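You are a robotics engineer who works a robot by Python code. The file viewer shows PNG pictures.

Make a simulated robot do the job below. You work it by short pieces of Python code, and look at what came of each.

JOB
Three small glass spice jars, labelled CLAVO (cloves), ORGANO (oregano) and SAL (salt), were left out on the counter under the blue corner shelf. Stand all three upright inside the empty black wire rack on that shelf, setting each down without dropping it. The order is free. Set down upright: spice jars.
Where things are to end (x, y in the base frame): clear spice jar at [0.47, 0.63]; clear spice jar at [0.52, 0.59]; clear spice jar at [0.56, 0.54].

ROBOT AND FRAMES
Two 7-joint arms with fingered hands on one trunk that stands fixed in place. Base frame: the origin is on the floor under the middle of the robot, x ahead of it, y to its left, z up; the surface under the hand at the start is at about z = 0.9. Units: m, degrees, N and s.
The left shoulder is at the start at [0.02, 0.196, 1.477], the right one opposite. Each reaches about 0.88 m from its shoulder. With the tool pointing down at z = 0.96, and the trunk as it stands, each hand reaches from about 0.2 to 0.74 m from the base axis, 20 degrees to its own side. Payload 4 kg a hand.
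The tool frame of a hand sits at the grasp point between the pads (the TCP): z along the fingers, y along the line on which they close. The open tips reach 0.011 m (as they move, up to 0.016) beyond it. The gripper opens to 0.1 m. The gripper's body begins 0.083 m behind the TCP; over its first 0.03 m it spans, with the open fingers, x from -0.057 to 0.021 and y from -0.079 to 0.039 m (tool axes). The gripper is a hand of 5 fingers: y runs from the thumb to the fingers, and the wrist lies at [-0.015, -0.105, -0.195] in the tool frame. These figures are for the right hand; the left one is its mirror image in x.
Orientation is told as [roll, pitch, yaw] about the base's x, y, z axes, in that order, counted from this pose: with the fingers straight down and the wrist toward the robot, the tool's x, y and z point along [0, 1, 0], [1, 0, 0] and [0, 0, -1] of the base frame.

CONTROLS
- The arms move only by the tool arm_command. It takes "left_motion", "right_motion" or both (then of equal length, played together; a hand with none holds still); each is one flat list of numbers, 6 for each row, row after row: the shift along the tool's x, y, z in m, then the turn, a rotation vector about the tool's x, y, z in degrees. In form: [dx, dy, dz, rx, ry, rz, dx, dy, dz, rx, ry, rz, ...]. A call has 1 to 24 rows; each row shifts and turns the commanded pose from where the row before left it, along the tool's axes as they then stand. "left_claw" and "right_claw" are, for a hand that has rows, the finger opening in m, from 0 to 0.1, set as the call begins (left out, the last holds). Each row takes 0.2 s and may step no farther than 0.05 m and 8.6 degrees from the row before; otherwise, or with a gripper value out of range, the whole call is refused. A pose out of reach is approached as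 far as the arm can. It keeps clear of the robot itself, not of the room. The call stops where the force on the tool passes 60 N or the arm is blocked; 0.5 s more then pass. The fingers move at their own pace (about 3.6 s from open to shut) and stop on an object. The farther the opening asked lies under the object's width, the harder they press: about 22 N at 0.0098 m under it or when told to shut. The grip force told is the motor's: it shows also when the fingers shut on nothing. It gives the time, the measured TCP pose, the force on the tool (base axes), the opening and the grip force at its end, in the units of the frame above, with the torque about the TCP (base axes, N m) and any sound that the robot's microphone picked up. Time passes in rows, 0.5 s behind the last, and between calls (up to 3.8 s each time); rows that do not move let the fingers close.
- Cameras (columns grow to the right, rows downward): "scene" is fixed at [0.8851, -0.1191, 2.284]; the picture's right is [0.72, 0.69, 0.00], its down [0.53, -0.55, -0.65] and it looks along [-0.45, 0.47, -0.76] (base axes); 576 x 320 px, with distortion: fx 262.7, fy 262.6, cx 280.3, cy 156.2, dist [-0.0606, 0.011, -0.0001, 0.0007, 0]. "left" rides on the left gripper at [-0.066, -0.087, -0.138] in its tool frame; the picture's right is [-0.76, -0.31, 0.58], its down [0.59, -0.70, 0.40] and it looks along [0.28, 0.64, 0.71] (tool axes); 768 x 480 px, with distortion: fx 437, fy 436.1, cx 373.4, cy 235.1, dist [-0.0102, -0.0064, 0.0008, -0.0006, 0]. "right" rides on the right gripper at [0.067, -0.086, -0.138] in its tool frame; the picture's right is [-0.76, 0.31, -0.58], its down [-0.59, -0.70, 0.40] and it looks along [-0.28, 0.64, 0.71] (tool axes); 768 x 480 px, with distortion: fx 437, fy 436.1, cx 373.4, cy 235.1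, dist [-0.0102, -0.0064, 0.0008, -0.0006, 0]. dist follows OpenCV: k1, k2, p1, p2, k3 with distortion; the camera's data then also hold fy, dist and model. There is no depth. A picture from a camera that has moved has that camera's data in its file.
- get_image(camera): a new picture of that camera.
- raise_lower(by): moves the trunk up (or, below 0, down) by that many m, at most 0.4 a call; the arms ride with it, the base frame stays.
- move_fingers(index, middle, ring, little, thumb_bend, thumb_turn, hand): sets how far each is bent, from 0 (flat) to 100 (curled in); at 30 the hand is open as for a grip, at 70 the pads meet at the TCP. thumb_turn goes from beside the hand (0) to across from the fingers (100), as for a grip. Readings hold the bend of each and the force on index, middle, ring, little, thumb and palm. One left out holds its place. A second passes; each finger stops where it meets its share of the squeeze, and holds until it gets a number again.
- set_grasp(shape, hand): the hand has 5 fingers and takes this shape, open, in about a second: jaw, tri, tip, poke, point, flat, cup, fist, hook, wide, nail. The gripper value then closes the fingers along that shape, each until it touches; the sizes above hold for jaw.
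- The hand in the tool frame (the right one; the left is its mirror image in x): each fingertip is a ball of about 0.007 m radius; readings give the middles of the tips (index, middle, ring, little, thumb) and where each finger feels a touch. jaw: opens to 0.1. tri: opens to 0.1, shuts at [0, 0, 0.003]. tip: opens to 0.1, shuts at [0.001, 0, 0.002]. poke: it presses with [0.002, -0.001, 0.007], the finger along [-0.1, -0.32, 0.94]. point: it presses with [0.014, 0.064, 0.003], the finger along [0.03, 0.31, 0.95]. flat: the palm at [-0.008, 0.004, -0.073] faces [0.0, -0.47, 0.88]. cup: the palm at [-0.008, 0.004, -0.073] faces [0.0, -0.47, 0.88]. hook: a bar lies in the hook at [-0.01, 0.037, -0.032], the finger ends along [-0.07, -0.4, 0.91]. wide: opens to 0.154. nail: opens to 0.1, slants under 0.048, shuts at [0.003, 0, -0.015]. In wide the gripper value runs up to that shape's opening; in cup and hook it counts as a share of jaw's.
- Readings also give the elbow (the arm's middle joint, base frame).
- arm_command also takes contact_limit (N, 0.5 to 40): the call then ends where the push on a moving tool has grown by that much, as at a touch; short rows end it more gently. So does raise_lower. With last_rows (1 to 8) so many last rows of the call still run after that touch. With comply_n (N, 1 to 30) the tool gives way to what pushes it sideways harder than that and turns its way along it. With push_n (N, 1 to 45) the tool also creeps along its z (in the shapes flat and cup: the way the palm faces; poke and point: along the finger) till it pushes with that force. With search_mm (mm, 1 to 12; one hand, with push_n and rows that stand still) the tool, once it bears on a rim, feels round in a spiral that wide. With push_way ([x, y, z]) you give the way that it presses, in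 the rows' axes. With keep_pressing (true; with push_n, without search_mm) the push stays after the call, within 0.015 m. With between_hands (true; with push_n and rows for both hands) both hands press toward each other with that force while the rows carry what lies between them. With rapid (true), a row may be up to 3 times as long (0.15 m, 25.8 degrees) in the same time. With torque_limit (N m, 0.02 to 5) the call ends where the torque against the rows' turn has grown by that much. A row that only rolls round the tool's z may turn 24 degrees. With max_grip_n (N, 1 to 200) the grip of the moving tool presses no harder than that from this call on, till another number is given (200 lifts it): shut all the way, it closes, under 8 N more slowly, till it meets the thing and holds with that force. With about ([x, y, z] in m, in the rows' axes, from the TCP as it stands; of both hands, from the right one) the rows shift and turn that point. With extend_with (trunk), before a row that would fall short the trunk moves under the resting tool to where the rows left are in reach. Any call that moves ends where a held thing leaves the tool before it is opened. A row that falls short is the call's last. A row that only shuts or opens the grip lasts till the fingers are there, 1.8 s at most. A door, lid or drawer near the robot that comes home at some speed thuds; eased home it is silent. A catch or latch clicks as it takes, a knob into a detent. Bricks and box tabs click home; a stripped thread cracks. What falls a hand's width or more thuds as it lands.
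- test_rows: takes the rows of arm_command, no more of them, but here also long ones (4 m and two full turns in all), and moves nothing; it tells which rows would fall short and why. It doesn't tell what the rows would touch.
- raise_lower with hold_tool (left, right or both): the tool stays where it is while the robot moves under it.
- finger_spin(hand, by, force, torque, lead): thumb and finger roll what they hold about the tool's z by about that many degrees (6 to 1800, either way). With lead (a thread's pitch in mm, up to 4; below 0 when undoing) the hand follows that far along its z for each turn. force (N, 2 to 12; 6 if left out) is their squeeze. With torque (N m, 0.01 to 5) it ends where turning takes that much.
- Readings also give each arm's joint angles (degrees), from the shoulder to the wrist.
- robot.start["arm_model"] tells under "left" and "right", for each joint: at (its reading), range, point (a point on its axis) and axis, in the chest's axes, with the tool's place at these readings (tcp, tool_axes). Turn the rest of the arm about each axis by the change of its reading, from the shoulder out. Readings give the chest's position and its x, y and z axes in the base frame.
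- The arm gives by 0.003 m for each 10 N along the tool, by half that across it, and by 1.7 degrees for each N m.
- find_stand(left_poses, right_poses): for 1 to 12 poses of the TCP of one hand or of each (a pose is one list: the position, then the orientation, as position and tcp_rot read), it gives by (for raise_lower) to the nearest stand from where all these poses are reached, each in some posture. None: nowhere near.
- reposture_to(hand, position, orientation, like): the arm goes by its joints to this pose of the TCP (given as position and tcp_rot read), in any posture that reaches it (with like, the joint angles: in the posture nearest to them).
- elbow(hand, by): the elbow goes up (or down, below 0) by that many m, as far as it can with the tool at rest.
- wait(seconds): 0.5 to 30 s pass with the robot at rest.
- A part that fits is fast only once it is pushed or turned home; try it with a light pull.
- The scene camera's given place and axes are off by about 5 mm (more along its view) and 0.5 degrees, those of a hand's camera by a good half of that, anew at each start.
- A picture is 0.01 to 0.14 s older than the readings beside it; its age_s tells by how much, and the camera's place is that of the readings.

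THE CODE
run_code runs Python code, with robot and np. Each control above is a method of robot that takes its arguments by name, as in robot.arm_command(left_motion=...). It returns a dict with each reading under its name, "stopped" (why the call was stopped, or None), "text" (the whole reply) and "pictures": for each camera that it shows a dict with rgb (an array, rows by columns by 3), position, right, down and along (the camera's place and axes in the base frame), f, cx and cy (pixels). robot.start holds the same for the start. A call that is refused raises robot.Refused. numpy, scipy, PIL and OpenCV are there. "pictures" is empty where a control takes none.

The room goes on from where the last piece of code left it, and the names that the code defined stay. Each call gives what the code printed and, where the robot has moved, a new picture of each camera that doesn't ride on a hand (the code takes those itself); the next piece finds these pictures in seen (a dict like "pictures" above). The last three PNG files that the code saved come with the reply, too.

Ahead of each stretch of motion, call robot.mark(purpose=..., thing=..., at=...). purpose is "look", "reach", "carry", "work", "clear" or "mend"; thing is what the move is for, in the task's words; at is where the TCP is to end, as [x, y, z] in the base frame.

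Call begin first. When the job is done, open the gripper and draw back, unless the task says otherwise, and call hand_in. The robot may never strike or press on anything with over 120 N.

Request:
begin()

```text
The code runs in /workdir/runs/start0.
t: 0.0
left_position: [0.2898, 0.3456, 1.8548]
left_tcp_rot: [-0.1, 0.0, 0.1]
left_wrist_force: [0.2, -0.8, 0.3]
left_torque: [-0.03, 0.03, 0.0]
left_width: 0.0998
left_finger_force: 0.0
left_shape: jaw
left_bend: [30.0, 30.0, 30.0, 30.0, 30.0, 98.0]
left_finger forces: [0.0, 0.0, 0.1, 0.0, 0.0, 0.0]
left_fingertips: [[-0.0056, 0.0549, -0.0003], [0.0115, 0.0575, 0.0038], [0.0276, 0.0578, 0.0003], [0.0428, 0.0526, -0.0207], [0.0002, -0.0574, 0.0028]]
left_joint angles: [2.5, 145.5, 44.5, 52.5, 128.7, -110.5, 7.1]
left_elbow: [0.0307, 0.3714, 1.7741]
right_position: [0.4467, 0.0588, 1.7538]
right_tcp_rot: [0.1, 0.0, 0.1]
right_wrist_force: [-0.4, 0.2, -0.1]
right_torque: [0.01, 0.0, 0.04]
right_width: 0.1001
right_finger_force: 0.0
right_shape: jaw
right_bend: [30.0, 30.0, 30.0, 30.0, 30.0, 98.0]
right_finger forces: [0.0, 0.1, 0.0, 0.1, 0.0, 0.0]
right_fingertips: [[0.0056, 0.0551, -0.0004], [-0.0115, 0.0563, 0.0042], [-0.028, 0.0569, -0.0003], [-0.0425, 0.053, -0.0215], [0.0005, -0.0576, 0.0029]]
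right_joint angles: [144.7, 2.5, -87.5, 52.3, -77.8, 103.2, -128.4]
right_elbow: [0.2171, -0.1806, 1.7539]
trunk travel left (down, up): [-0.674, 0.073]
chest position: [0.001, 0.0004, 1.4755]
chest axes: [[1.0, 0.0006, -0.0016], [-0.0006, 1.0, -0.0001], [0.0016, 0.0001, 1.0]]
at 0 s; pictures: scene
```

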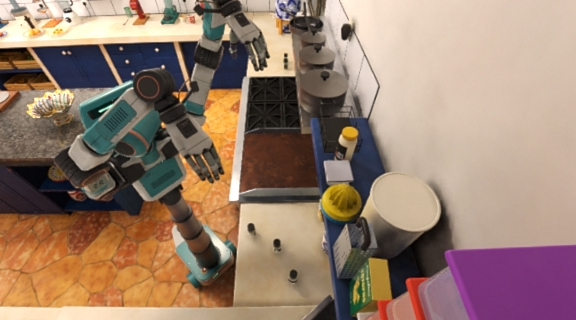

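```python
from PIL import Image
import cv2, json
print(robot.start.keys())
print(robot.start['arm_model'])
P={}
for c in ['scene','left','right']:
    r=robot.get_image(camera=c)
    p=r['pictures'][c]; P[c]=p
    print(c,{k:v for k,v in p.items() if k!='rgb'})
    im=Image.fromarray(p['rgb'])
    if c=='scene': im=im.resize((1728,960),Image.LANCZOS)
    im.save(c+'.png')
```

```text
dict_keys(['stopped', 'text', 't', 'left_position', 'left_tcp_rot', 'left_wrist_force', 'left_torque', 'left_width', 'left_finger_force', 'left_shape', 'left_bend', 'left_finger forces', 'left_fingertips', 'left_joint angles', 'left_elbow', 'right_position', 'right_tcp_rot', 'right_wrist_force', 'right_torque', 'right_width', 'right_finger_force', 'right_shape', 'right_bend', 'right_finger forces', 'right_fingertips', 'right_joint angles', 'right_elbow', 'trunk travel left (down, up)', 'chest position', 'chest axes', 'pictures', 'arm_model'])
{'left': {'at': [2.47, 145.54, 44.53, 52.55, 128.75, -110.49, 7.13], 'range': [[-66.0, 170.0], [-23.0, 147.0], [-147.0, 147.0], [2.0, 144.0], [-164.0, 164.0], [-115.0, 115.0], [-172.0, 172.0]], 'point': [[0.0195, 0.125, 0.0003], [0.0195, 0.196, 0.0003], [0.0158, 0.2543, 0.0851], [0.0284, 0.3726, 0.296], [0.0683, 0.3853, 0.3932], [0.1825, 0.3605, 0.5742], [0.2157, 0.3605, 0.5304]], 'axis': [[0.0, -1.0, -0.0001], [0.9991, 0.0, 0.0435], [0.0358, -0.5658, -0.8238], [0.7182, 0.5878, -0.3724], [-0.5299, 0.115, -0.8402], [-0.0977, -0.9924, -0.0742], [-0.6036, -0.0002, 0.7973]], 'slides': [False, False, False, False, False, False, False], 'tcp': [0.2881, 0.3455, 0.3795], 'tool_axes': [[-0.0012, 1.0, -0.0007], [1.0, 0.0012, 0.0023], [0.0023, -0.0007, -1.0]]}, 'right': {'at': [144.69, 2.46, -87.5, 52.28, -77.79, 103.19, -128.4], 'range': [[-66.0, 170.0], [-23.0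, 147.0], [-147.0, 147.0], [2.0, 144.0], [-164.0, 164.0], [-115.0, 115.0], [-172.0, 172.0]], 'point': [[0.0195, -0.1254, 0.0003], [0.0195, -0.1964, 0.0003], [0.0789, -0.2008, 0.0842], [0.2173, -0.1808, 0.282], [0.2663, -0.1231, 0.3559], [0.3405, 0.0413, 0.4737], [0.3737, 0.0413, 0.4298]], 'axis': [[0.0, -1.0, -0.0001], [0.8162, 0.0001, -0.5777], [0.5772, -0.0431, 0.8155], [-0.8165, -0.0437, 0.5756], [0.3446, 0.7631, 0.5468], [-0.6254, 0.621, -0.4725], [0.603, 0.0002, -0.7977]], 'slides': [False, False, False, False, False, False, False], 'tcp': [0.446, 0.0564, 0.2789], 'tool_axes': [[-0.0003, 1.0, 0.0001], [1.0, 0.0003, 0.0015], [0.0015, 0.0001, -1.0]]}}
scene {'position': array([ 0.8851, -0.1191,  2.284 ]), 'right': array([0.7232, 0.6906, 0.    ]), 'down': array([ 0.5275, -0.5524, -0.6454]), 'along': array([-0.4457,  0.4668, -0.7638]), 'f': 262.7, 'cx': 280.3, 'cy': 156.2, 'fy': 262.6, 'dist': array([-0.0606,  0.011 , -0.0001,  0.0007,  0.    ]), 'model': 'radial', 'age_s': 0.024}
left {'position': array([0.2038, 0.281 , 1.9921]), 'right': array([-0.3067, -0.7572, -0.5768]), 'down': array([-0.7036,  0.5884, -0.3984]), 'along': array([ 0.641 ,  0.2836, -0.7132]), 'f': 437.0, 'cx': 373.4, 'cy': 235.1, 'fy': 436.1, 'dist': array([-0.0102, -0.0064,  0.0008, -0.0006,  0.    ]), 'model': 'radial', 'age_s': 0.042}
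right {'position': array([0.3593, 0.1243, 1.8938]), 'right': array([ 0.3068, -0.757 ,  0.577 ]), 'down': array([-0.7035, -0.5886, -0.3983]), 'along': array([ 0.6411, -0.2837, -0.7132]), 'f': 437.0, 'cx': 373.4, 'cy': 235.1, 'fy': 436.1, 'dist': array([-0.0102, -0.0064,  0.0008, -0.0006,  0.    ]), 'model': 'radial', 'age_s': 0.016}
at 0 s; pictures: scene.png, left.png, right.png
```

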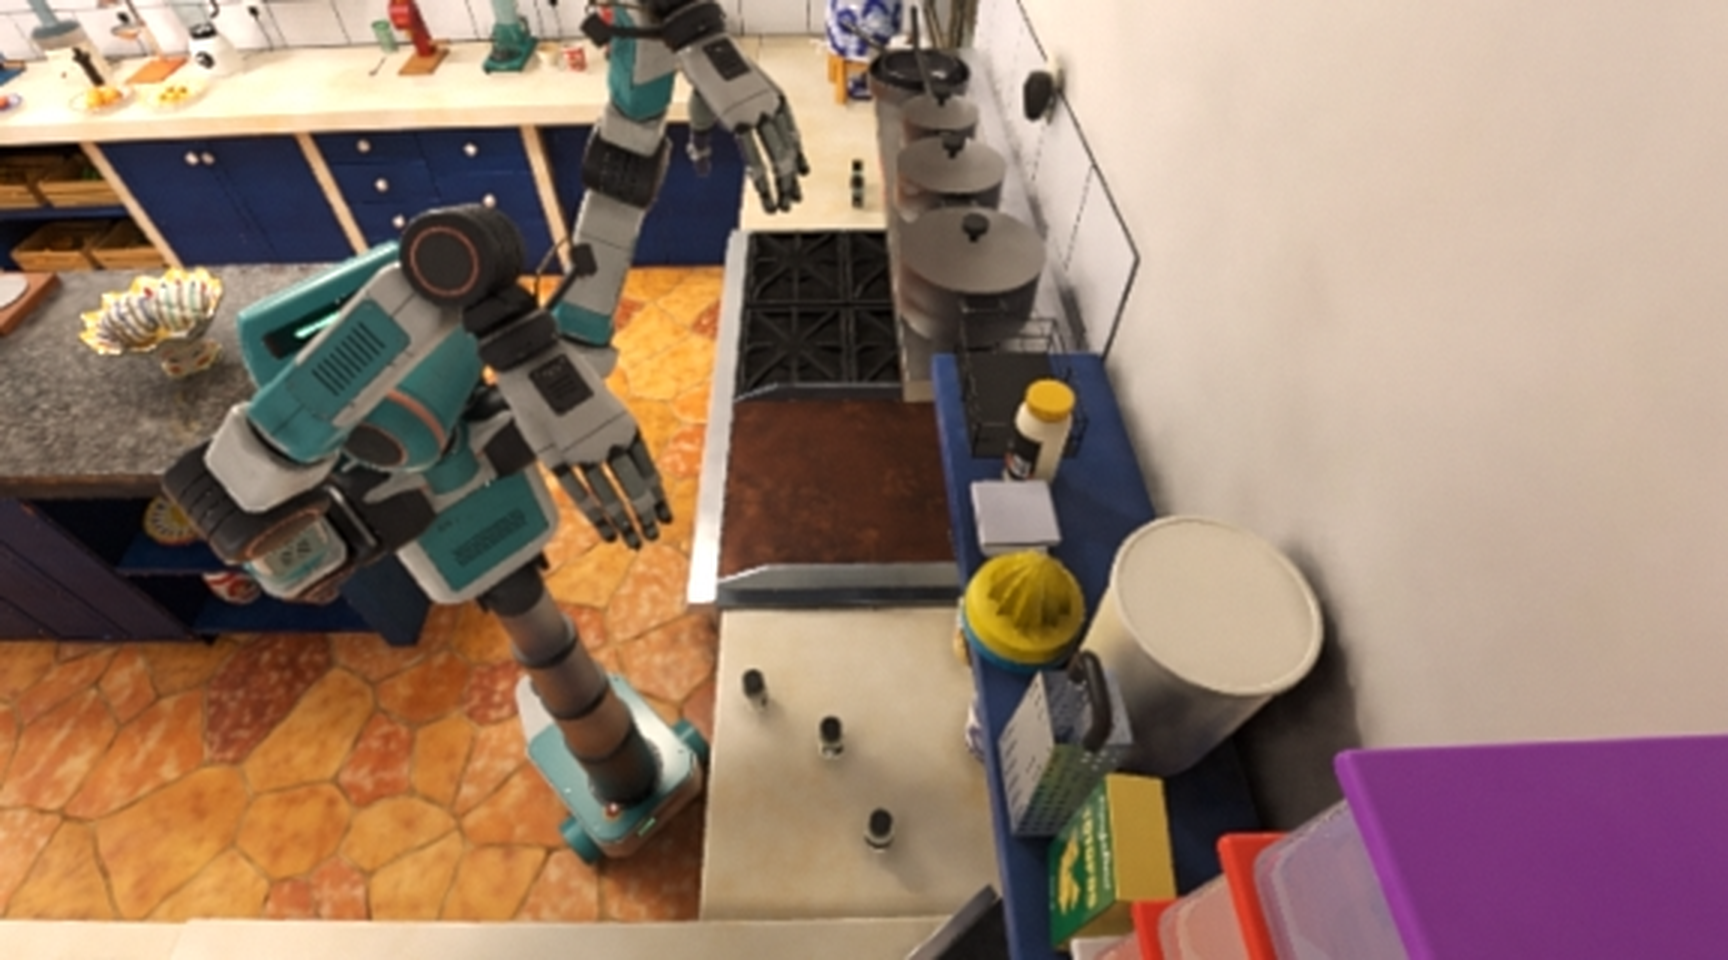

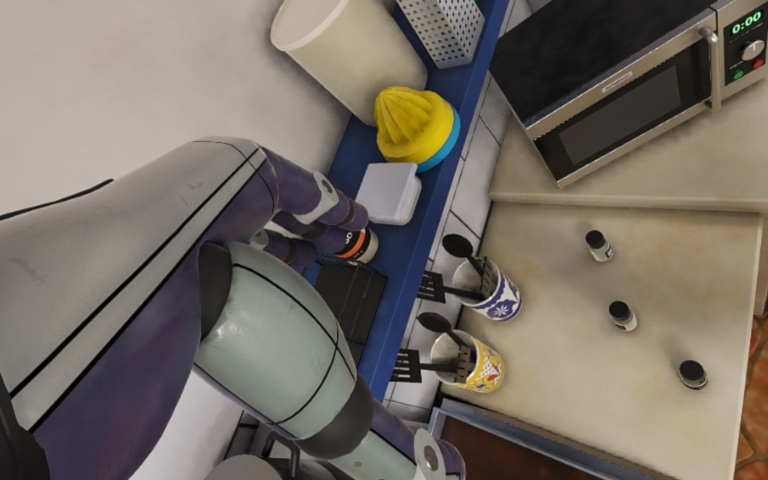

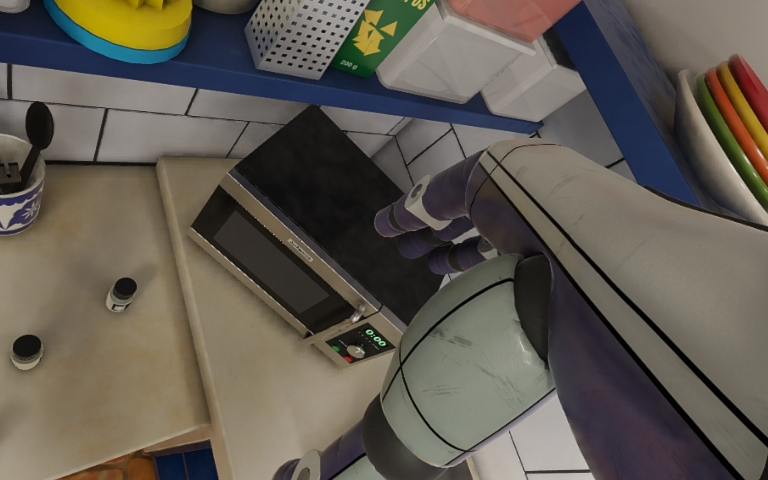

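```python
def K(p): return np.array([[p['f'],0,p['cx']],[0,p.get('fy',p['f']),p['cy']],[0,0,1.]])
def ray(p,px):
    n=cv2.undistortPoints(np.array([[px]],float),K(p),np.array(p['dist'],float))[0,0]
    d=n[0]*np.array(p['right'])+n[1]*np.array(p['down'])+np.array(p['along'])
    return np.array(p['position'],float),d/np.linalg.norm(d)
def onz(p,px,z):
    o,d=ray(p,px); return o+d*(z-o[2])/d[2]
def proj(p,X):
    X=np.atleast_2d(np.array(X,float))-np.array(p['position'])
    C=np.stack([X@p['right'],X@p['down'],X@p['along']],1)
    return cv2.projectPoints(C,np.zeros(3),np.zeros(3),K(p),np.array(p['dist'],float))[0][:,0]
def tri(obs):
    A=np.zeros((3,3));b=np.zeros(3);rs=[ray(p,px) for p,px in obs]
    for o,d in rs:
        M=np.eye(3)-np.outer(d,d);A+=M;b+=M@o
    X=np.linalg.solve(A,b)
    return X,[round(float(np.linalg.norm(np.cross(X-o,d))),4) for o,d in rs]
from PIL import ImageDraw
def crop(p,box,s,name,step=10,gain=1.0,pts=None,gamma=1.0):
    a=(np.clip((p['rgb']/255.)**gamma*gain,0,1)*255).astype(np.uint8)
    im=Image.fromarray(a).crop(box); im=im.resize((im.width*s,im.height*s),Image.BICUBIC)
    d=ImageDraw.Draw(im)
    for x in range((box[0]//step+1)*step,box[2],step):
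        X=(x-box[0]+.5)*s; d.line([(X,0),(X,8)],fill=(255,0,0)); d.text((X+2,8),str(x),fill=(255,0,0))
    for y in range((box[1]//step+1)*step,box[3],step):
        Y=(y-box[1]+.5)*s; d.line([(0,Y),(8,Y)],fill=(255,0,0)); d.text((10,Y-4),str(y),fill=(255,0,0))
    if pts is not None:
        for q in pts:
            X=(q[0]-box[0]+.5)*s;Y=(q[1]-box[1]+.5)*s
            d.ellipse([X-1.5,Y-1.5,X+1.5,Y+1.5],fill=(0,255,0))
    im.save(name)
np.set_printoptions(precision=4,suppress=True)
P0=dict(P)
crop(P['scene'],(295,90,395,190),10,'a.png',gamma=0.6)
crop(P['scene'],(235,210,315,295),12,'b.png')
crop(P['left'],(570,215,730,405),6,'c.png')
```

```text
at 0 s; pictures: a.png, b.png, c.png
```

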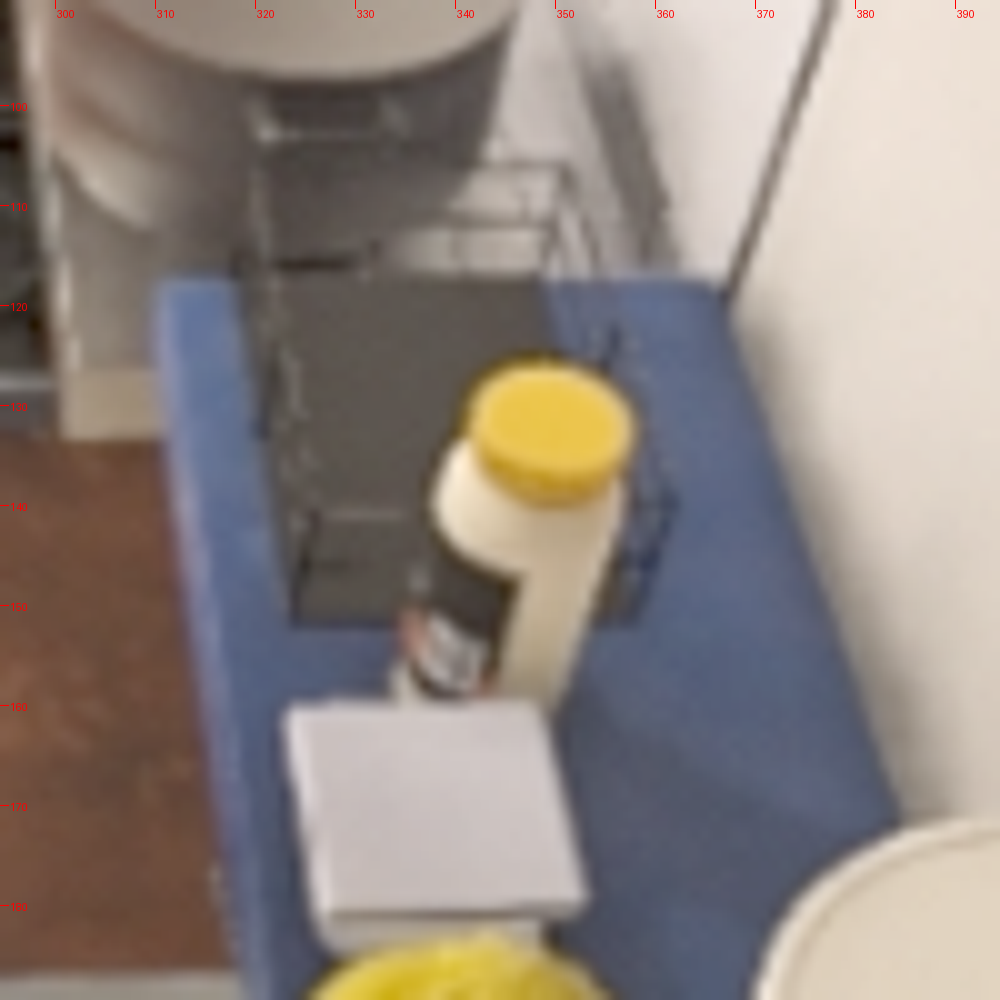

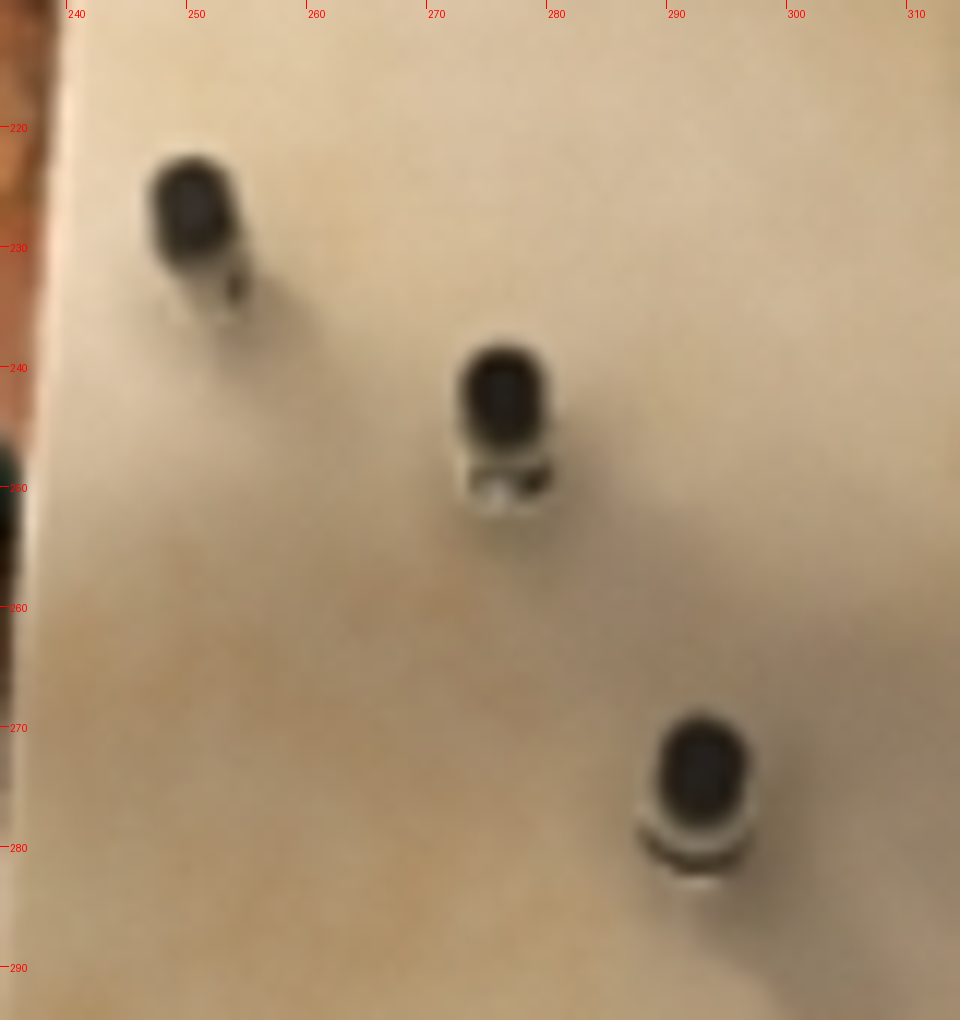

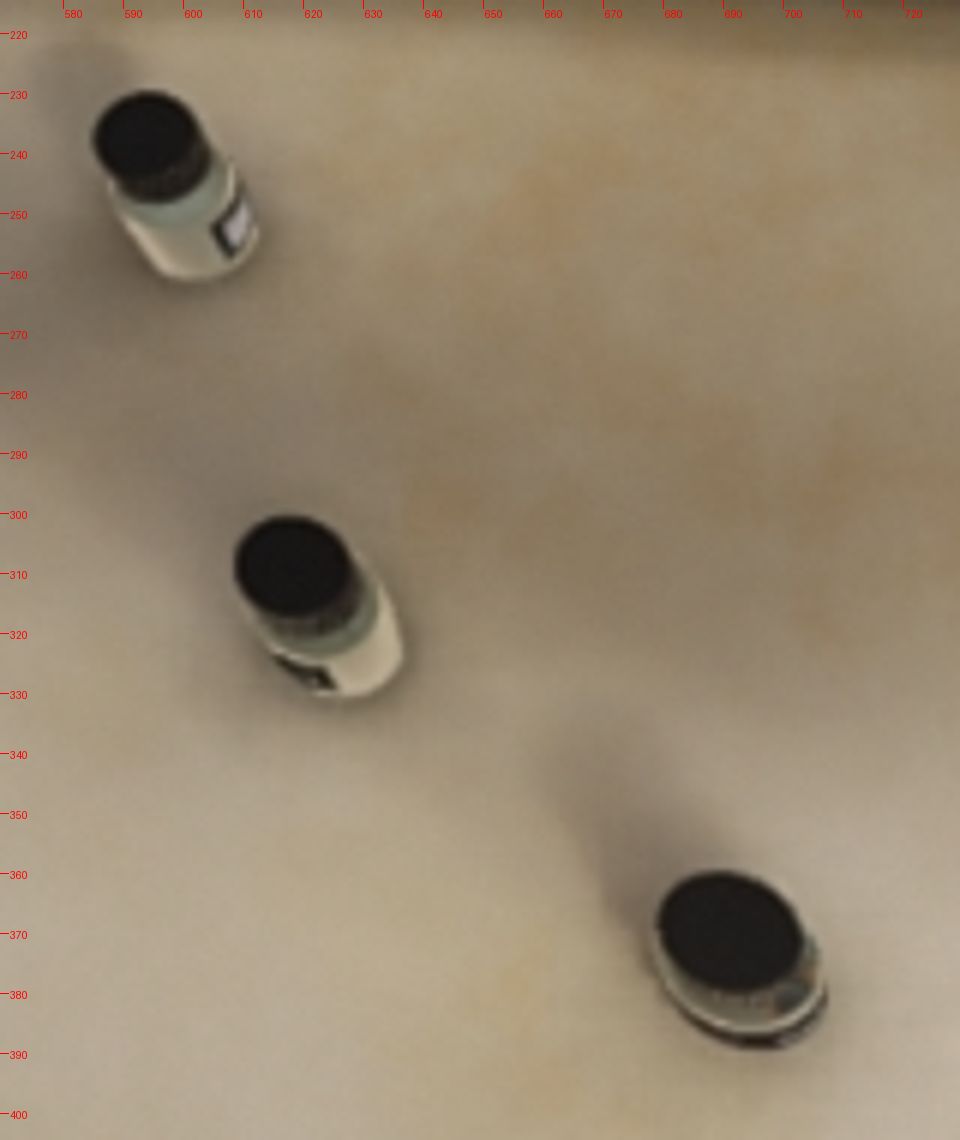

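```python
crop(P['right'],(0,260,160,390),7,'a.png')
crop(P['left'],(280,200,440,420),5,'b.png',gamma=0.55)
```

```text
at 0 s; pictures: a.png, b.png
```

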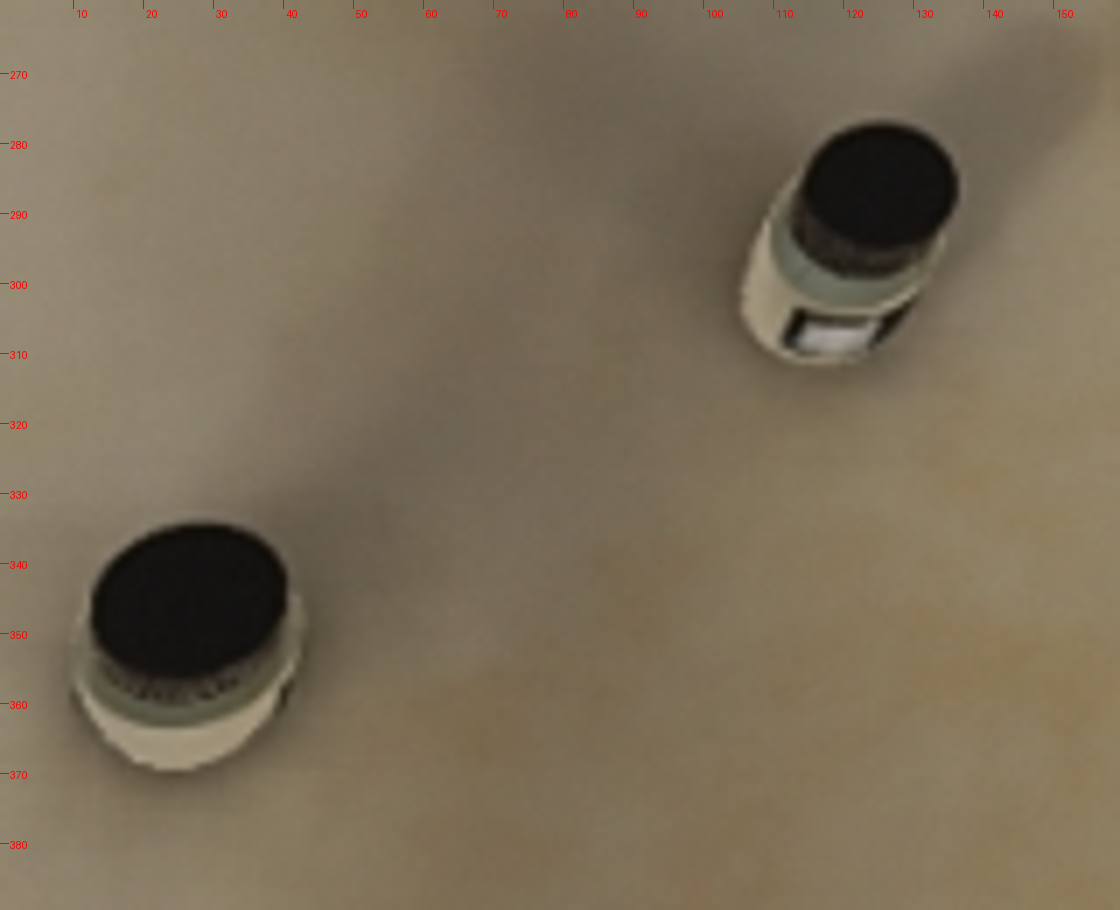

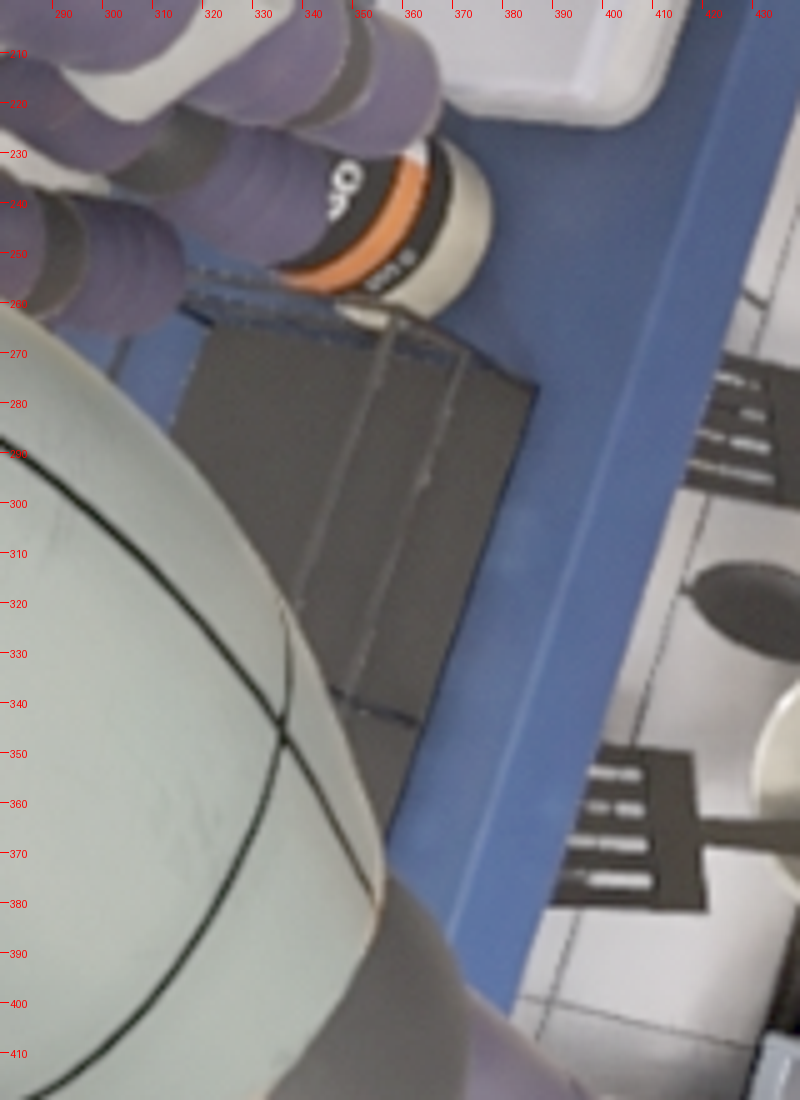

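```python
S,L,R_=P['scene'],P['left'],P['right']
print('A',tri([(S,(250.3,226.2)),(L,(691.2,369.7))]))
print('B',tri([(S,(276.3,242)),(L,(618.2,308.8)),(R_,(26.5,345.3))]),tri([(L,(618.2,308.8)),(R_,(26.5,345.3))]))
print('C',tri([(S,(293.1,273)),(L,(593.8,237)),(R_,(125.3,286))]),tri([(L,(593.8,237)),(R_,(125.3,286))]))
print('rack near front bottom',tri([(S,(323.7,152)),(L,(387,277))]))
print('rack near front top',tri([(S,(325.8,140.7)),(L,(358.5,261))]))
print('rack near front mid',tri([(S,(325,146)),(L,(373,269))]))
print('rack near back bottom',tri([(S,(358,151.8)),(L,(322,264))]))
print('white box top', tri([(S,(323,160)),(L,(397,222))]),tri([(S,(326.5,180.5)),(L,(417,163))]))
```

```text
A (array([0.357 , 0.2093, 1.005 ]), [0.0018, 0.0018])
B (array([0.513 , 0.2428, 1.004 ]), [0.0019, 0.0026, 0.0034]) (array([0.5075, 0.2426, 1.0263]), [0.0014, 0.0014])
C (array([0.6751, 0.1869, 1.0055]), [0.0007, 0.002, 0.0026]) (array([0.666 , 0.1873, 1.0268]), [0.0007, 0.0007])
rack near front bottom (array([0.5476, 0.4747, 1.5239]), [0.0011, 0.0011])
rack near front top (array([0.5478, 0.4753, 1.5875]), [0.0, 0.0])
rack near front mid (array([0.5477, 0.4754, 1.5573]), [0.0013, 0.0013])
rack near back bottom (array([0.6432, 0.5681, 1.5241]), [0.0003, 0.0003])
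white box top (array([0.5851, 0.4146, 1.5602]), [0.0009, 0.0009]) (array([0.6487, 0.35  , 1.5619]), [0.0017, 0.0017])
at 0 s; pictures: none, as the robot has not moved
```

```python
print('far front bottom',onz(S,(317.8,117),1.524),'far back bottom',onz(S,(348.5,117),1.524))
print('far back top',onz(S,(351,106.3),1.5875),'near back top',onz(S,(362,140),1.5875))
print('shelf far front',onz(S,(311,117.5),1.52),'far back',onz(S,(366.5,117.5),1.52), onz(S,(319.5,180),1.52),onz(S,(384.5,171),1.52))
print('shelf front edge L',onz(L,(424,222),1.52),onz(L,(370,386),1.52))
print('bottle base', onz(L,(360,245),1.53))
for z in (1.66,1.68,1.70,1.72): print('cap',onz(S,(349.5,132),z),np.linalg.norm(onz(S,(341.5,132),z)-onz(S,(357.8,132),z)))
# jar sizes
print('lid dia', np.linalg.norm(onz(R_,(114.3,286),1.005)-onz(R_,(136.4,286),1.005)),np.linalg.norm(onz(L,(608.5,308.8),1.005)-onz(L,(628,308.8),1.005)))
def circ(c,r,z,n=40): 
    t=np.linspace(0,2*np.pi,n,endpoint=False); return np.stack([c[0]+r*np.cos(t),c[1]+r*np.sin(t),np.full(n,z)],1)
J={'A':np.array([.357,.2093]),'B':np.array([.513,.2428]),'C':np.array([.6751,.1869])}
pts=np.vstack([np.vstack([circ(c,.02,1.005),circ(c,.024,.905)]) for c in J.values()])
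crop(R_,(0,260,160,390),7,'a.png',pts=proj(R_,pts))
crop(L,(570,215,730,405),6,'b.png',pts=proj(L,pts))
crop(S,(235,210,315,295),12,'c.png',pts=proj(S,pts))
print('counter corner',tri([(S,(233.5,306)),(L,(760,213)),(R_,(208,426))]))
print('counter corner wall',tri([(L,(493,202)),(R_,(155,166))]))
```

```text
far front bottom [0.4054 0.6193 1.524 ] far back bottom [0.502  0.7125 1.524 ]
far back top [0.5036 0.7068 1.5875] near back top [0.6423 0.5709 1.5875]
shelf far front [0.3835 0.6    1.52  ] far back [0.5591 0.7696 1.52  ] [0.6159 0.3638 1.52  ] [0.7646 0.5602 1.52  ]
shelf front edge L [0.589  0.3905 1.52  ] [0.4267 0.556  1.52  ]
bottle base [0.6199 0.491  1.53  ]
cap [0.6164 0.5018 1.66  ] 0.05569057797916765
cap [0.625  0.4819 1.68  ] 0.05390562355675835
cap [0.6336 0.462  1.7   ] 0.05212066913434913
cap [0.6422 0.4421 1.72  ] 0.05033571471194
lid dia 0.036724796470797086 0.0357070568950112
counter corner (array([ 0.5577, -0.0988,  0.9136]), [0.0036, 0.0045, 0.0075])
counter corner wall (array([0.9808, 0.3207, 0.921 ]), [0.0005, 0.0005])
at 0 s; pictures: a.png, b.png, c.png
```

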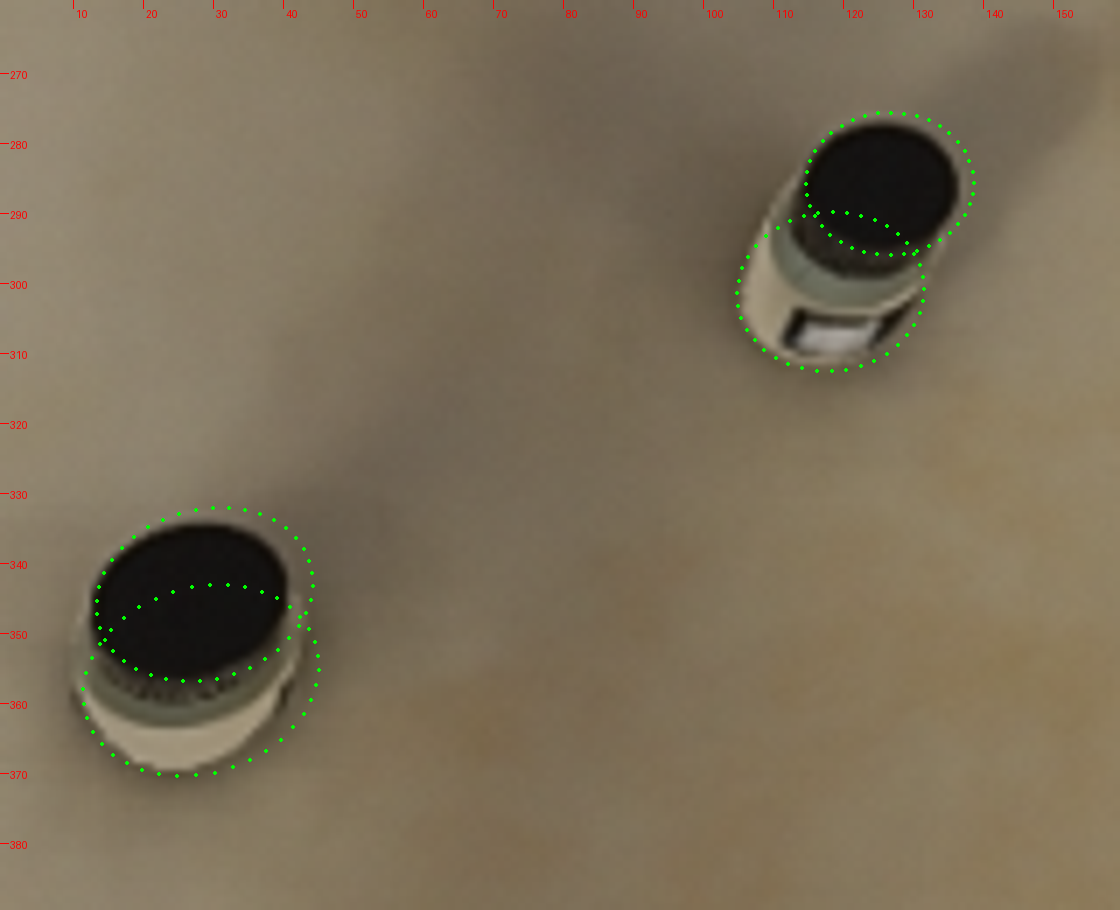

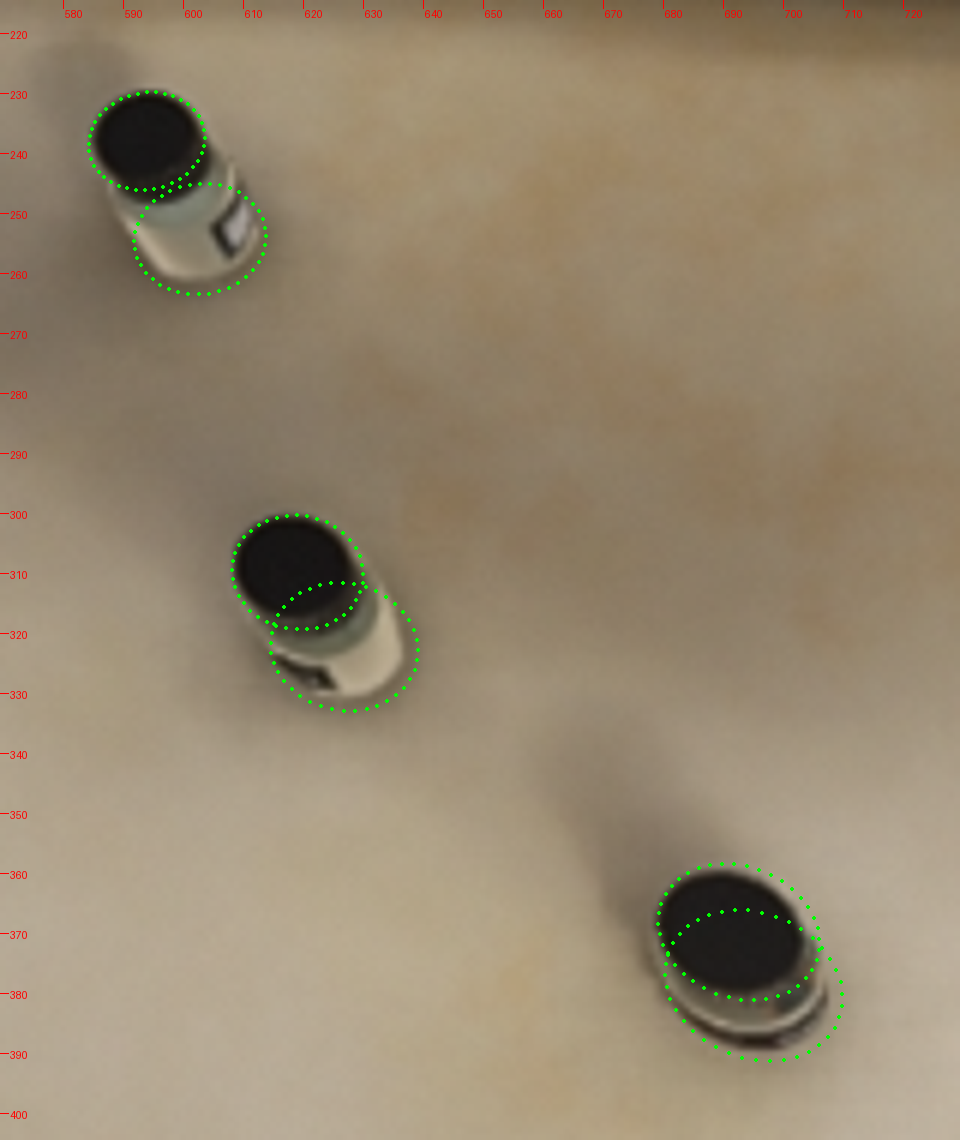

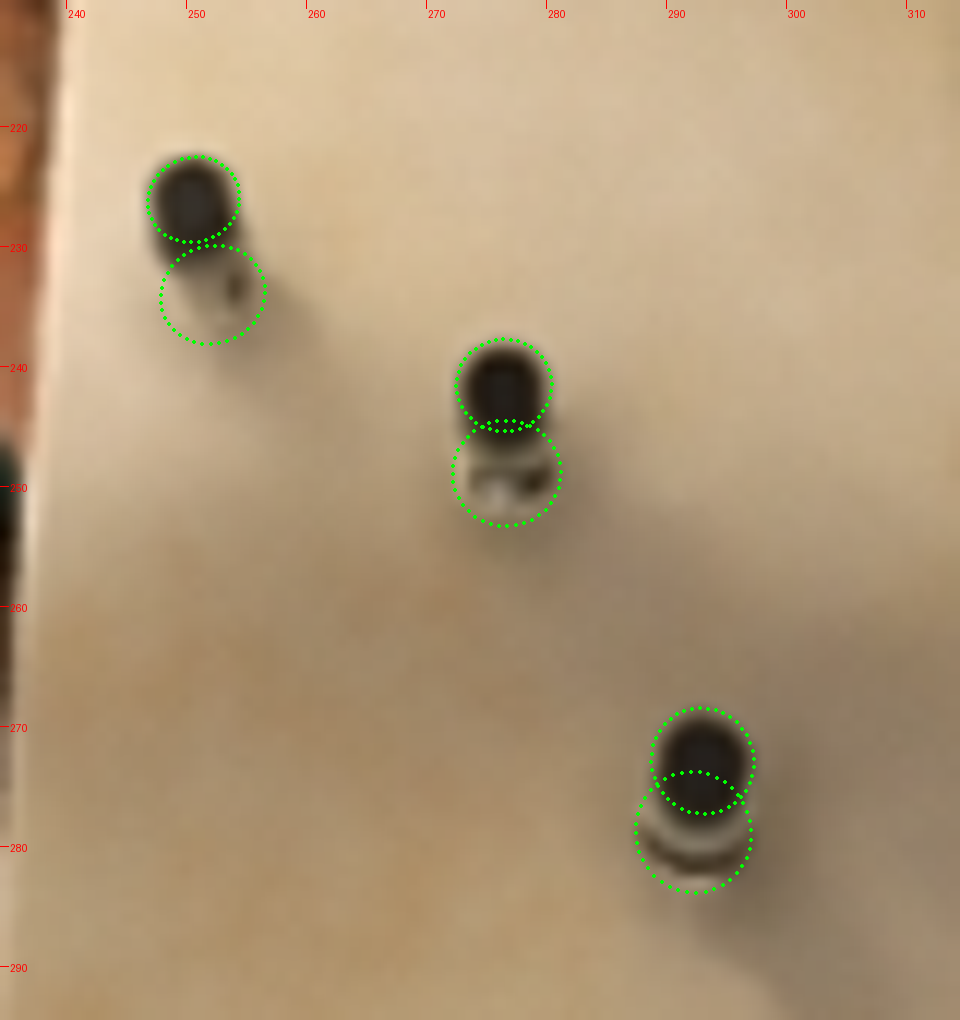

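```python
from scipy.spatial.transform import Rotation as Rot, Slerp
from scipy.interpolate import CubicSpline, PchipInterpolator
R0=np.array([[0,1,0],[1,0,0],[0,0,-1.]]).T
def RM(rpy): return Rot.from_euler('xyz',rpy,degrees=True).as_matrix()@R0
def RPY(R): return Rot.from_matrix(R@R0.T).as_euler('xyz',degrees=True)
def rows_from(p,R,poses):
    out=[]
    for q,Q in poses:
        out+=list(R.T@(np.array(q)-p))+list(Rot.from_matrix(R.T@Q).as_rotvec(degrees=True)); p,R=np.array(q,float),Q
    return [float(x) for x in out]
st=robot.start
p0=np.array(st['left_position']);Rr=RM(st['left_tcp_rot'])
def T(wps,p=None,R=None):
    r=robot.test_rows(left_motion=rows_from(p0 if p is None else p,Rr if R is None else R,[(w[:3],RM(w[3:])) for w in wps])); print(r['text']); return r
r=T([[.42,.34,1.55,0,0,10],[.44,.29,1.3,0,0,10],[.36,.21,1.08,0,0,10],[.357,.209,.99,0,0,10],[.357,.209,1.08,0,0,10],[.40,.36,1.35,0,0,25],[.38,.42,1.62,0,0,40],[.45,.47,1.72,0,0,44],[.56,.54,1.70,0,0,44],[.56,.54,1.60,0,0,44]])
print(r.keys())
for pose in ([.56,.54,1.70,0,0,44],[.47,.63,1.70,0,0,44],[.675,.187,.99,0,0,0],[.357,.209,.99,0,0,0]):
    print(robot.find_stand(left_poses=[pose])['text'])
```

```text
left hand would fall short: row 3, 4, 5, 9 (row 3: joint 1, 2 at its end (1 is at the shoulder); short by 0.021 m and 0.0 degrees; another posture of the arm reaches the last pose; with extend_with the robot looks for a place from which the rows are in reach)
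left fingertips at the last pose, as now bent (base frame): [[0.604, 0.574, 1.601], [0.594, 0.588, 1.597], [0.583, 0.601, 1.601], [0.568, 0.608, 1.622], [0.518, 0.5, 1.598]]
dict_keys(['stopped', 'text', 'left hand would fall short', 'left fingertips at the last pose, as now bent (base frame)', 'pictures'])
by: None
by: None
by: -0.3
by: 0.0
at 0 s; pictures: scene
```

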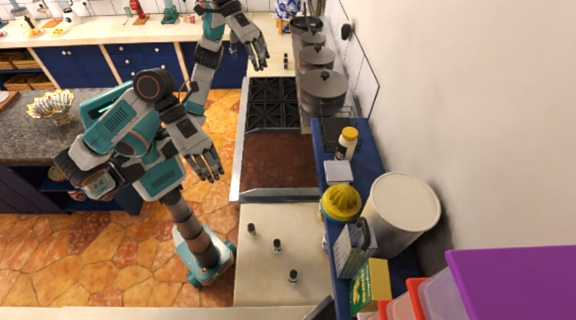

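```python
from scipy.optimize import least_squares
M=st['arm_model']['left']; q0=np.array(M['at']); rng=np.array(M['range'])
PT=np.array(M['point']);AX=np.array(M['axis']);AX/=np.linalg.norm(AX,axis=1)[:,None]
CH=np.array(st['chest position']);CA=np.array(st['chest axes']).T
def FK(q,dz=0,full=False):
    R=np.eye(3);t=np.zeros(3);pts=[]
    for i in range(7):
        pts.append(R@PT[i]+t)
        Ri=Rot.from_rotvec(AX[i]*np.radians(q[i]-q0[i])).as_matrix()
        t=t+R@(PT[i]-Ri@PT[i]);R=R@Ri
    c=CH+[0,0,dz]
    p=CA@(R@np.array(M['tcp'])+t)+c;Q=CA@R@np.array(M['tool_axes']).T
    if full: return p,Q,np.array(pts)@CA.T+c
    return p,Q
def IK(p,R,qi,dz=0,w=1e-4,qref=None):
    qref=qi if qref is None else qref
    def f(q):
        a,B=FK(q,dz); return np.r_[(a-p)*10,Rot.from_matrix(B@R.T).as_rotvec()*2,(q-qref)*w]
    s=least_squares(f,np.clip(qi,rng[:,0]+.1,rng[:,1]-.1),bounds=(rng[:,0],rng[:,1]),x_scale=30)
    return s.x,np.linalg.norm(s.fun[:6])/10
print(FK(q0))
for e in (2,10,20,30,40,50,144):
    q=q0.copy();q[3]=e;_,_,pp=FK(q,full=True);print(e,np.linalg.norm(pp[5]-pp[1]))
print(FK(np.array([0,0,0,90,0,0,0.]),full=True))
rs=np.random.RandomState(0)
for pose in ([.357,.209,1.0,0,0,10],[.675,.187,1.0,0,0,0],[.53,.51,1.685,0,0,44]):
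    print(pose)
    for k in range(12):
        q,e=IK(np.array(pose[:3]),RM(pose[3:]),rs.uniform(rng[:,0],rng[:,1]),qref=rng.mean(1))
        if e<1e-3: print('  ',q.round(0),FK(q,full=True)[2][3])
```

```text
(array([0.2895, 0.3461, 1.8545]), array([[-0.0018,  1.    ,  0.0007],
       [ 1.    ,  0.0018, -0.0008],
       [-0.0008,  0.0007, -1.    ]]))
2 0.6609501202275557
10 0.662787275651897
20 0.6605504922039332
30 0.653294548537498
40 0.6410749355602638
50 0.6239851351866607
144 0.26305719942235484
(array([0.5862, 0.1817, 1.068 ]), array([[-0.0006,  0.6027,  0.7979],
       [ 1.    ,  0.0002,  0.0005],
       [ 0.0001,  0.7979, -0.6027]]), array([[0.0204, 0.1254, 1.4758],
       [0.0204, 0.1964, 1.4757],
       [0.0203, 0.1964, 1.3728],
       [0.0505, 0.1963, 1.1325],
       [0.1518, 0.1965, 1.1019],
       [0.3672, 0.1966, 1.1016],
       [0.4222, 0.1966, 1.1016]]))
[0.357, 0.209, 1.0, 0, 0, 10]
   [-16.  24. -14. 124.  -3. -70.  36.] [-0.0408  0.329   1.1637]
   [-16.  24. -14. 124.  -3. -70.  36.] [-0.0408  0.329   1.1637]
   [-16.  24. -14. 124.  -3. -70.  36.] [-0.0408  0.329   1.1637]
[0.675, 0.187, 1.0, 0, 0, 0]
   [  70.   25. -108.   53. -126.   31. -122.] [0.3217 0.3156 1.3587]
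   [ 53. -23.  65.  53. 145.  44. 141.] [0.2875 0.0879 1.2871]
   [ 77. -21. 125.  53. 120.  26. 112.] [0.3379 0.0972 1.386 ]
   [ 39.   9. -18.  53.  11. -53.  11.] [0.2556 0.2399 1.2277]
   [ 39.   9. -18.  53.  11. -53.  11.] [0.2556 0.2399 1.2277]
   [ 39.   9. -18.  53.  11. -53.  11.] [0.2556 0.2399 1.2277]
   [  70.   25. -108.   53. -126.   31. -122.] [0.3217 0.3156 1.3587]
   [ 39.   9. -18.  53.  11. -53.  11.] [0.2556 0.2399 1.2277]
[0.53, 0.51, 1.685, 0, 0, 44]
   [ -26.  147.   23.   43.  -62.   83. -150.] [0.1744 0.3733 1.7281]
   [127.   4.  72.  43.  80.  89. 168.] [0.2868 0.2485 1.688 ]
   [-31. 141.  45.  43.  99. -90.  32.] [0.1824 0.3942 1.7067]
   [ 136.   44.  -96.   43. -111.  102. -149.] [0.2102 0.411  1.6672]
   [127.   4.  72.  43.  80.  89. 168.] [0.2868 0.2485 1.688 ]
   [ 112.   28.   -9.   43.  -11. -115.    6.] [0.2924 0.3546 1.616 ]
   [-31. 141.  45.  43.  99. -90.  32.] [0.1824 0.3942 1.7067]
   [-31. 141.  45.  43.  99. -90.  32.] [0.1824 0.3942 1.7067]
at 0 s; pictures: none, as the robot has not moved
```

```python
U=np.array([.714,.700,0]);V=np.array([-.700,.714,0])
def scan(pose,dz=0,seed=[60,30,-40,80,30,-80,20]):
    out=[]
    q=np.array(seed,float)
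    for j3 in range(0,-125,-15):
        def f(x):
            a,B=FK(x,dz); return np.r_[(a-pose[:3])*10,Rot.from_matrix(B@RM(pose[3:]).T).as_rotvec()*2,(x[2]-j3)*.01]
        s=least_squares(f,q,x_scale=30);q=s.x
        print('   ',q.round(0),FK(q,dz,True)[2][3].round(2),round(np.linalg.norm(s.fun),4))
for pose,dz in (([.357,.209,1.12,0,0,10],0),([.43,.39,1.5,0,0,35],0),([.53,.51,1.685,0,0,44],0),([.53,.51,1.685,0,0,44],.05)):
    print(pose,dz);scan(np.array(pose),dz)
qa,e=IK(np.array([.357,.209,1.12]),RM([0,0,10]),np.array([0,45,-30,124,20,-70,36.]));print(qa,e)
for s in np.linspace(0,1,11):
    p,Q,pp=FK(q0+(qa-q0)*s,full=True);d=np.array([.357,.209,1.12])-p0;d/=np.linalg.norm(d)
    print(round(s,1),p,RPY(Q).round(0),'u',round(p@U,3),'dev',np.linalg.norm(np.cross(p-p0,d)).round(3))
```

```text
[0.357, 0.209, 1.12, 0, 0, 10] 0
    [-10.   4.  -0. 141.  -3. -94.  11.] [-0.01  0.22  1.13] 0.0
    [ -6.  33. -15. 141.   7. -93.  42.] [0.02 0.38 1.18] 0.0
    [  3.  50. -30. 141.  13. -89.  61.] [0.06 0.45 1.25] 0.0
    [ 15.  59. -45. 141.  16. -86.  73.] [0.09 0.48 1.29] 0.0
    [ 28.  64. -60. 141.  17. -84.  81.] [0.12 0.49 1.33] 0.0
    [ 42.  66. -75. 141.  18. -82.  87.] [0.14 0.5  1.36] 0.0
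    [ 55.  67. -90. 141.  19. -80.  93.] [0.15 0.5  1.38] 0.0
    [  69.   66. -105.  141.   19.  -78.   98.] [0.17 0.5  1.41] 0.0
    [  82.   64. -120.  141.   20.  -76.  105.] [0.19 0.49 1.44] 0.0
[0.43, 0.39, 1.5, 0, 0, 35] 0
    [  65.   37.    0.  114.   20. -144.   26.] [0.28 0.4  1.39] 0.0
    [  68.   54.  -15.  114.   48. -134.   49.] [0.22 0.47 1.43] 0.0
    [  76.   64.  -30.  114.   61. -124.   58.] [0.18 0.5  1.46] 0.0
    [  87.   70.  -45.  114.   67. -117.   62.] [0.16 0.51 1.49] 0.0
    [  99.   73.  -60.  114.   71. -113.   64.] [0.14 0.52 1.51] 0.0
    [ 112.   74.  -75.  114.   74. -109.   65.] [0.13 0.52 1.53] 0.0
    [ 125.   75.  -90.  114.   76. -105.   66.] [0.12 0.52 1.54] 0.0
    [ 138.   74. -105.  114.   78. -101.   67.] [0.11 0.52 1.56] 0.0
    [ 151.   73. -120.  114.   81.  -97.   68.] [0.1  0.52 1.58] 0.0
[0.53, 0.51, 1.685, 0, 0, 44] 0
    [ 111.   25.   -0.   43.  -21. -114.    2.] [0.3  0.34 1.62] 0.0
    [ 112.   30.  -15.   43.   -4. -115.    9.] [0.29 0.36 1.62] 0.0
    [ 115.   35.  -30.   43.   12. -115.   15.] [0.27 0.38 1.62] 0.0
    [ 118.   39.  -45.   43.   27. -113.   20.] [0.26 0.39 1.63] 0.0
    [ 123.   41.  -60.   43.   40. -110.   24.] [0.24 0.4  1.64] 0.0
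    [ 128.   43.  -75.   43.   53. -107.   28.] [0.23 0.41 1.65] 0.0
    [ 134.   44.  -90.   43.   64. -103.   30.] [0.22 0.41 1.66] 0.0
    [ 139.   43. -105.   43.   76.  -99.   32.] [0.2  0.41 1.68] 0.0
    [ 145.   41. -120.   43.   87.  -95.   32.] [0.19 0.4  1.69] 0.0
[0.53, 0.51, 1.685, 0, 0, 44] 0.05
    [  99.   28.   -0.   58.  -15. -119.    3.] [0.32 0.36 1.6 ] 0.0
    [ 100.   35.  -15.   58.    4. -120.   13.] [0.29 0.39 1.6 ] 0.0
    [ 104.   42.  -30.   58.   20. -118.   21.] [0.27 0.41 1.61] 0.0
    [ 109.   47.  -45.   58.   34. -115.   27.] [0.25 0.43 1.63] 0.0
    [ 115.   50.  -60.   58.   46. -111.   32.] [0.23 0.44 1.64] 0.0
    [ 122.   52.  -75.   58.   57. -107.   36.] [0.22 0.45 1.66] 0.0
    [ 130.   52.  -90.   58.   66. -103.   38.] [0.2  0.45 1.68] 0.0
    [ 138.   52. -105.   58.   75.  -98.   40.] [0.19 0.45 1.69] 0.0
    [ 145.   50. -120.   58.   84.  -93.   41.] [0.17 0.44 1.71] 0.0
[ -2.2391  42.3845 -21.9347 140.5707  10.3503 -91.2892  52.228 ] 1.3156072729617518e-06
0.0 [0.2895 0.3461 1.8545] [-0. -0.  0.] u 0.449 dev 0.001
0.1 [0.3182 0.444  1.775 ] [ 1.  6. 14.] u 0.538 dev 0.114
0.2 [0.3349 0.522  1.6783] [ 5. 13. 25.] u 0.605 dev 0.208
0.3 [0.3428 0.575  1.5716] [11. 17. 33.] u 0.647 dev 0.279
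0.4 [0.3456 0.6001 1.4622] [18. 20. 38.] u 0.667 dev 0.323
0.5 [0.3472 0.596  1.3565] [23. 21. 39.] u 0.665 dev 0.338
0.6 [0.3496 0.5625 1.2608] [25. 21. 35.] u 0.643 dev 0.322
0.7 [0.3535 0.5012 1.1819] [24. 19. 29.] u 0.603 dev 0.276
0.8 [0.3576 0.4157 1.1275] [19. 15. 22.] u 0.546 dev 0.202
0.9 [0.3596 0.3142 1.1052] [11.  8. 15.] u 0.477 dev 0.106
1.0 [0.357 0.209 1.12 ] [-0.  0. 10.] u 0.401 dev 0.0
at 0 s; pictures: none, as the robot has not moved
```

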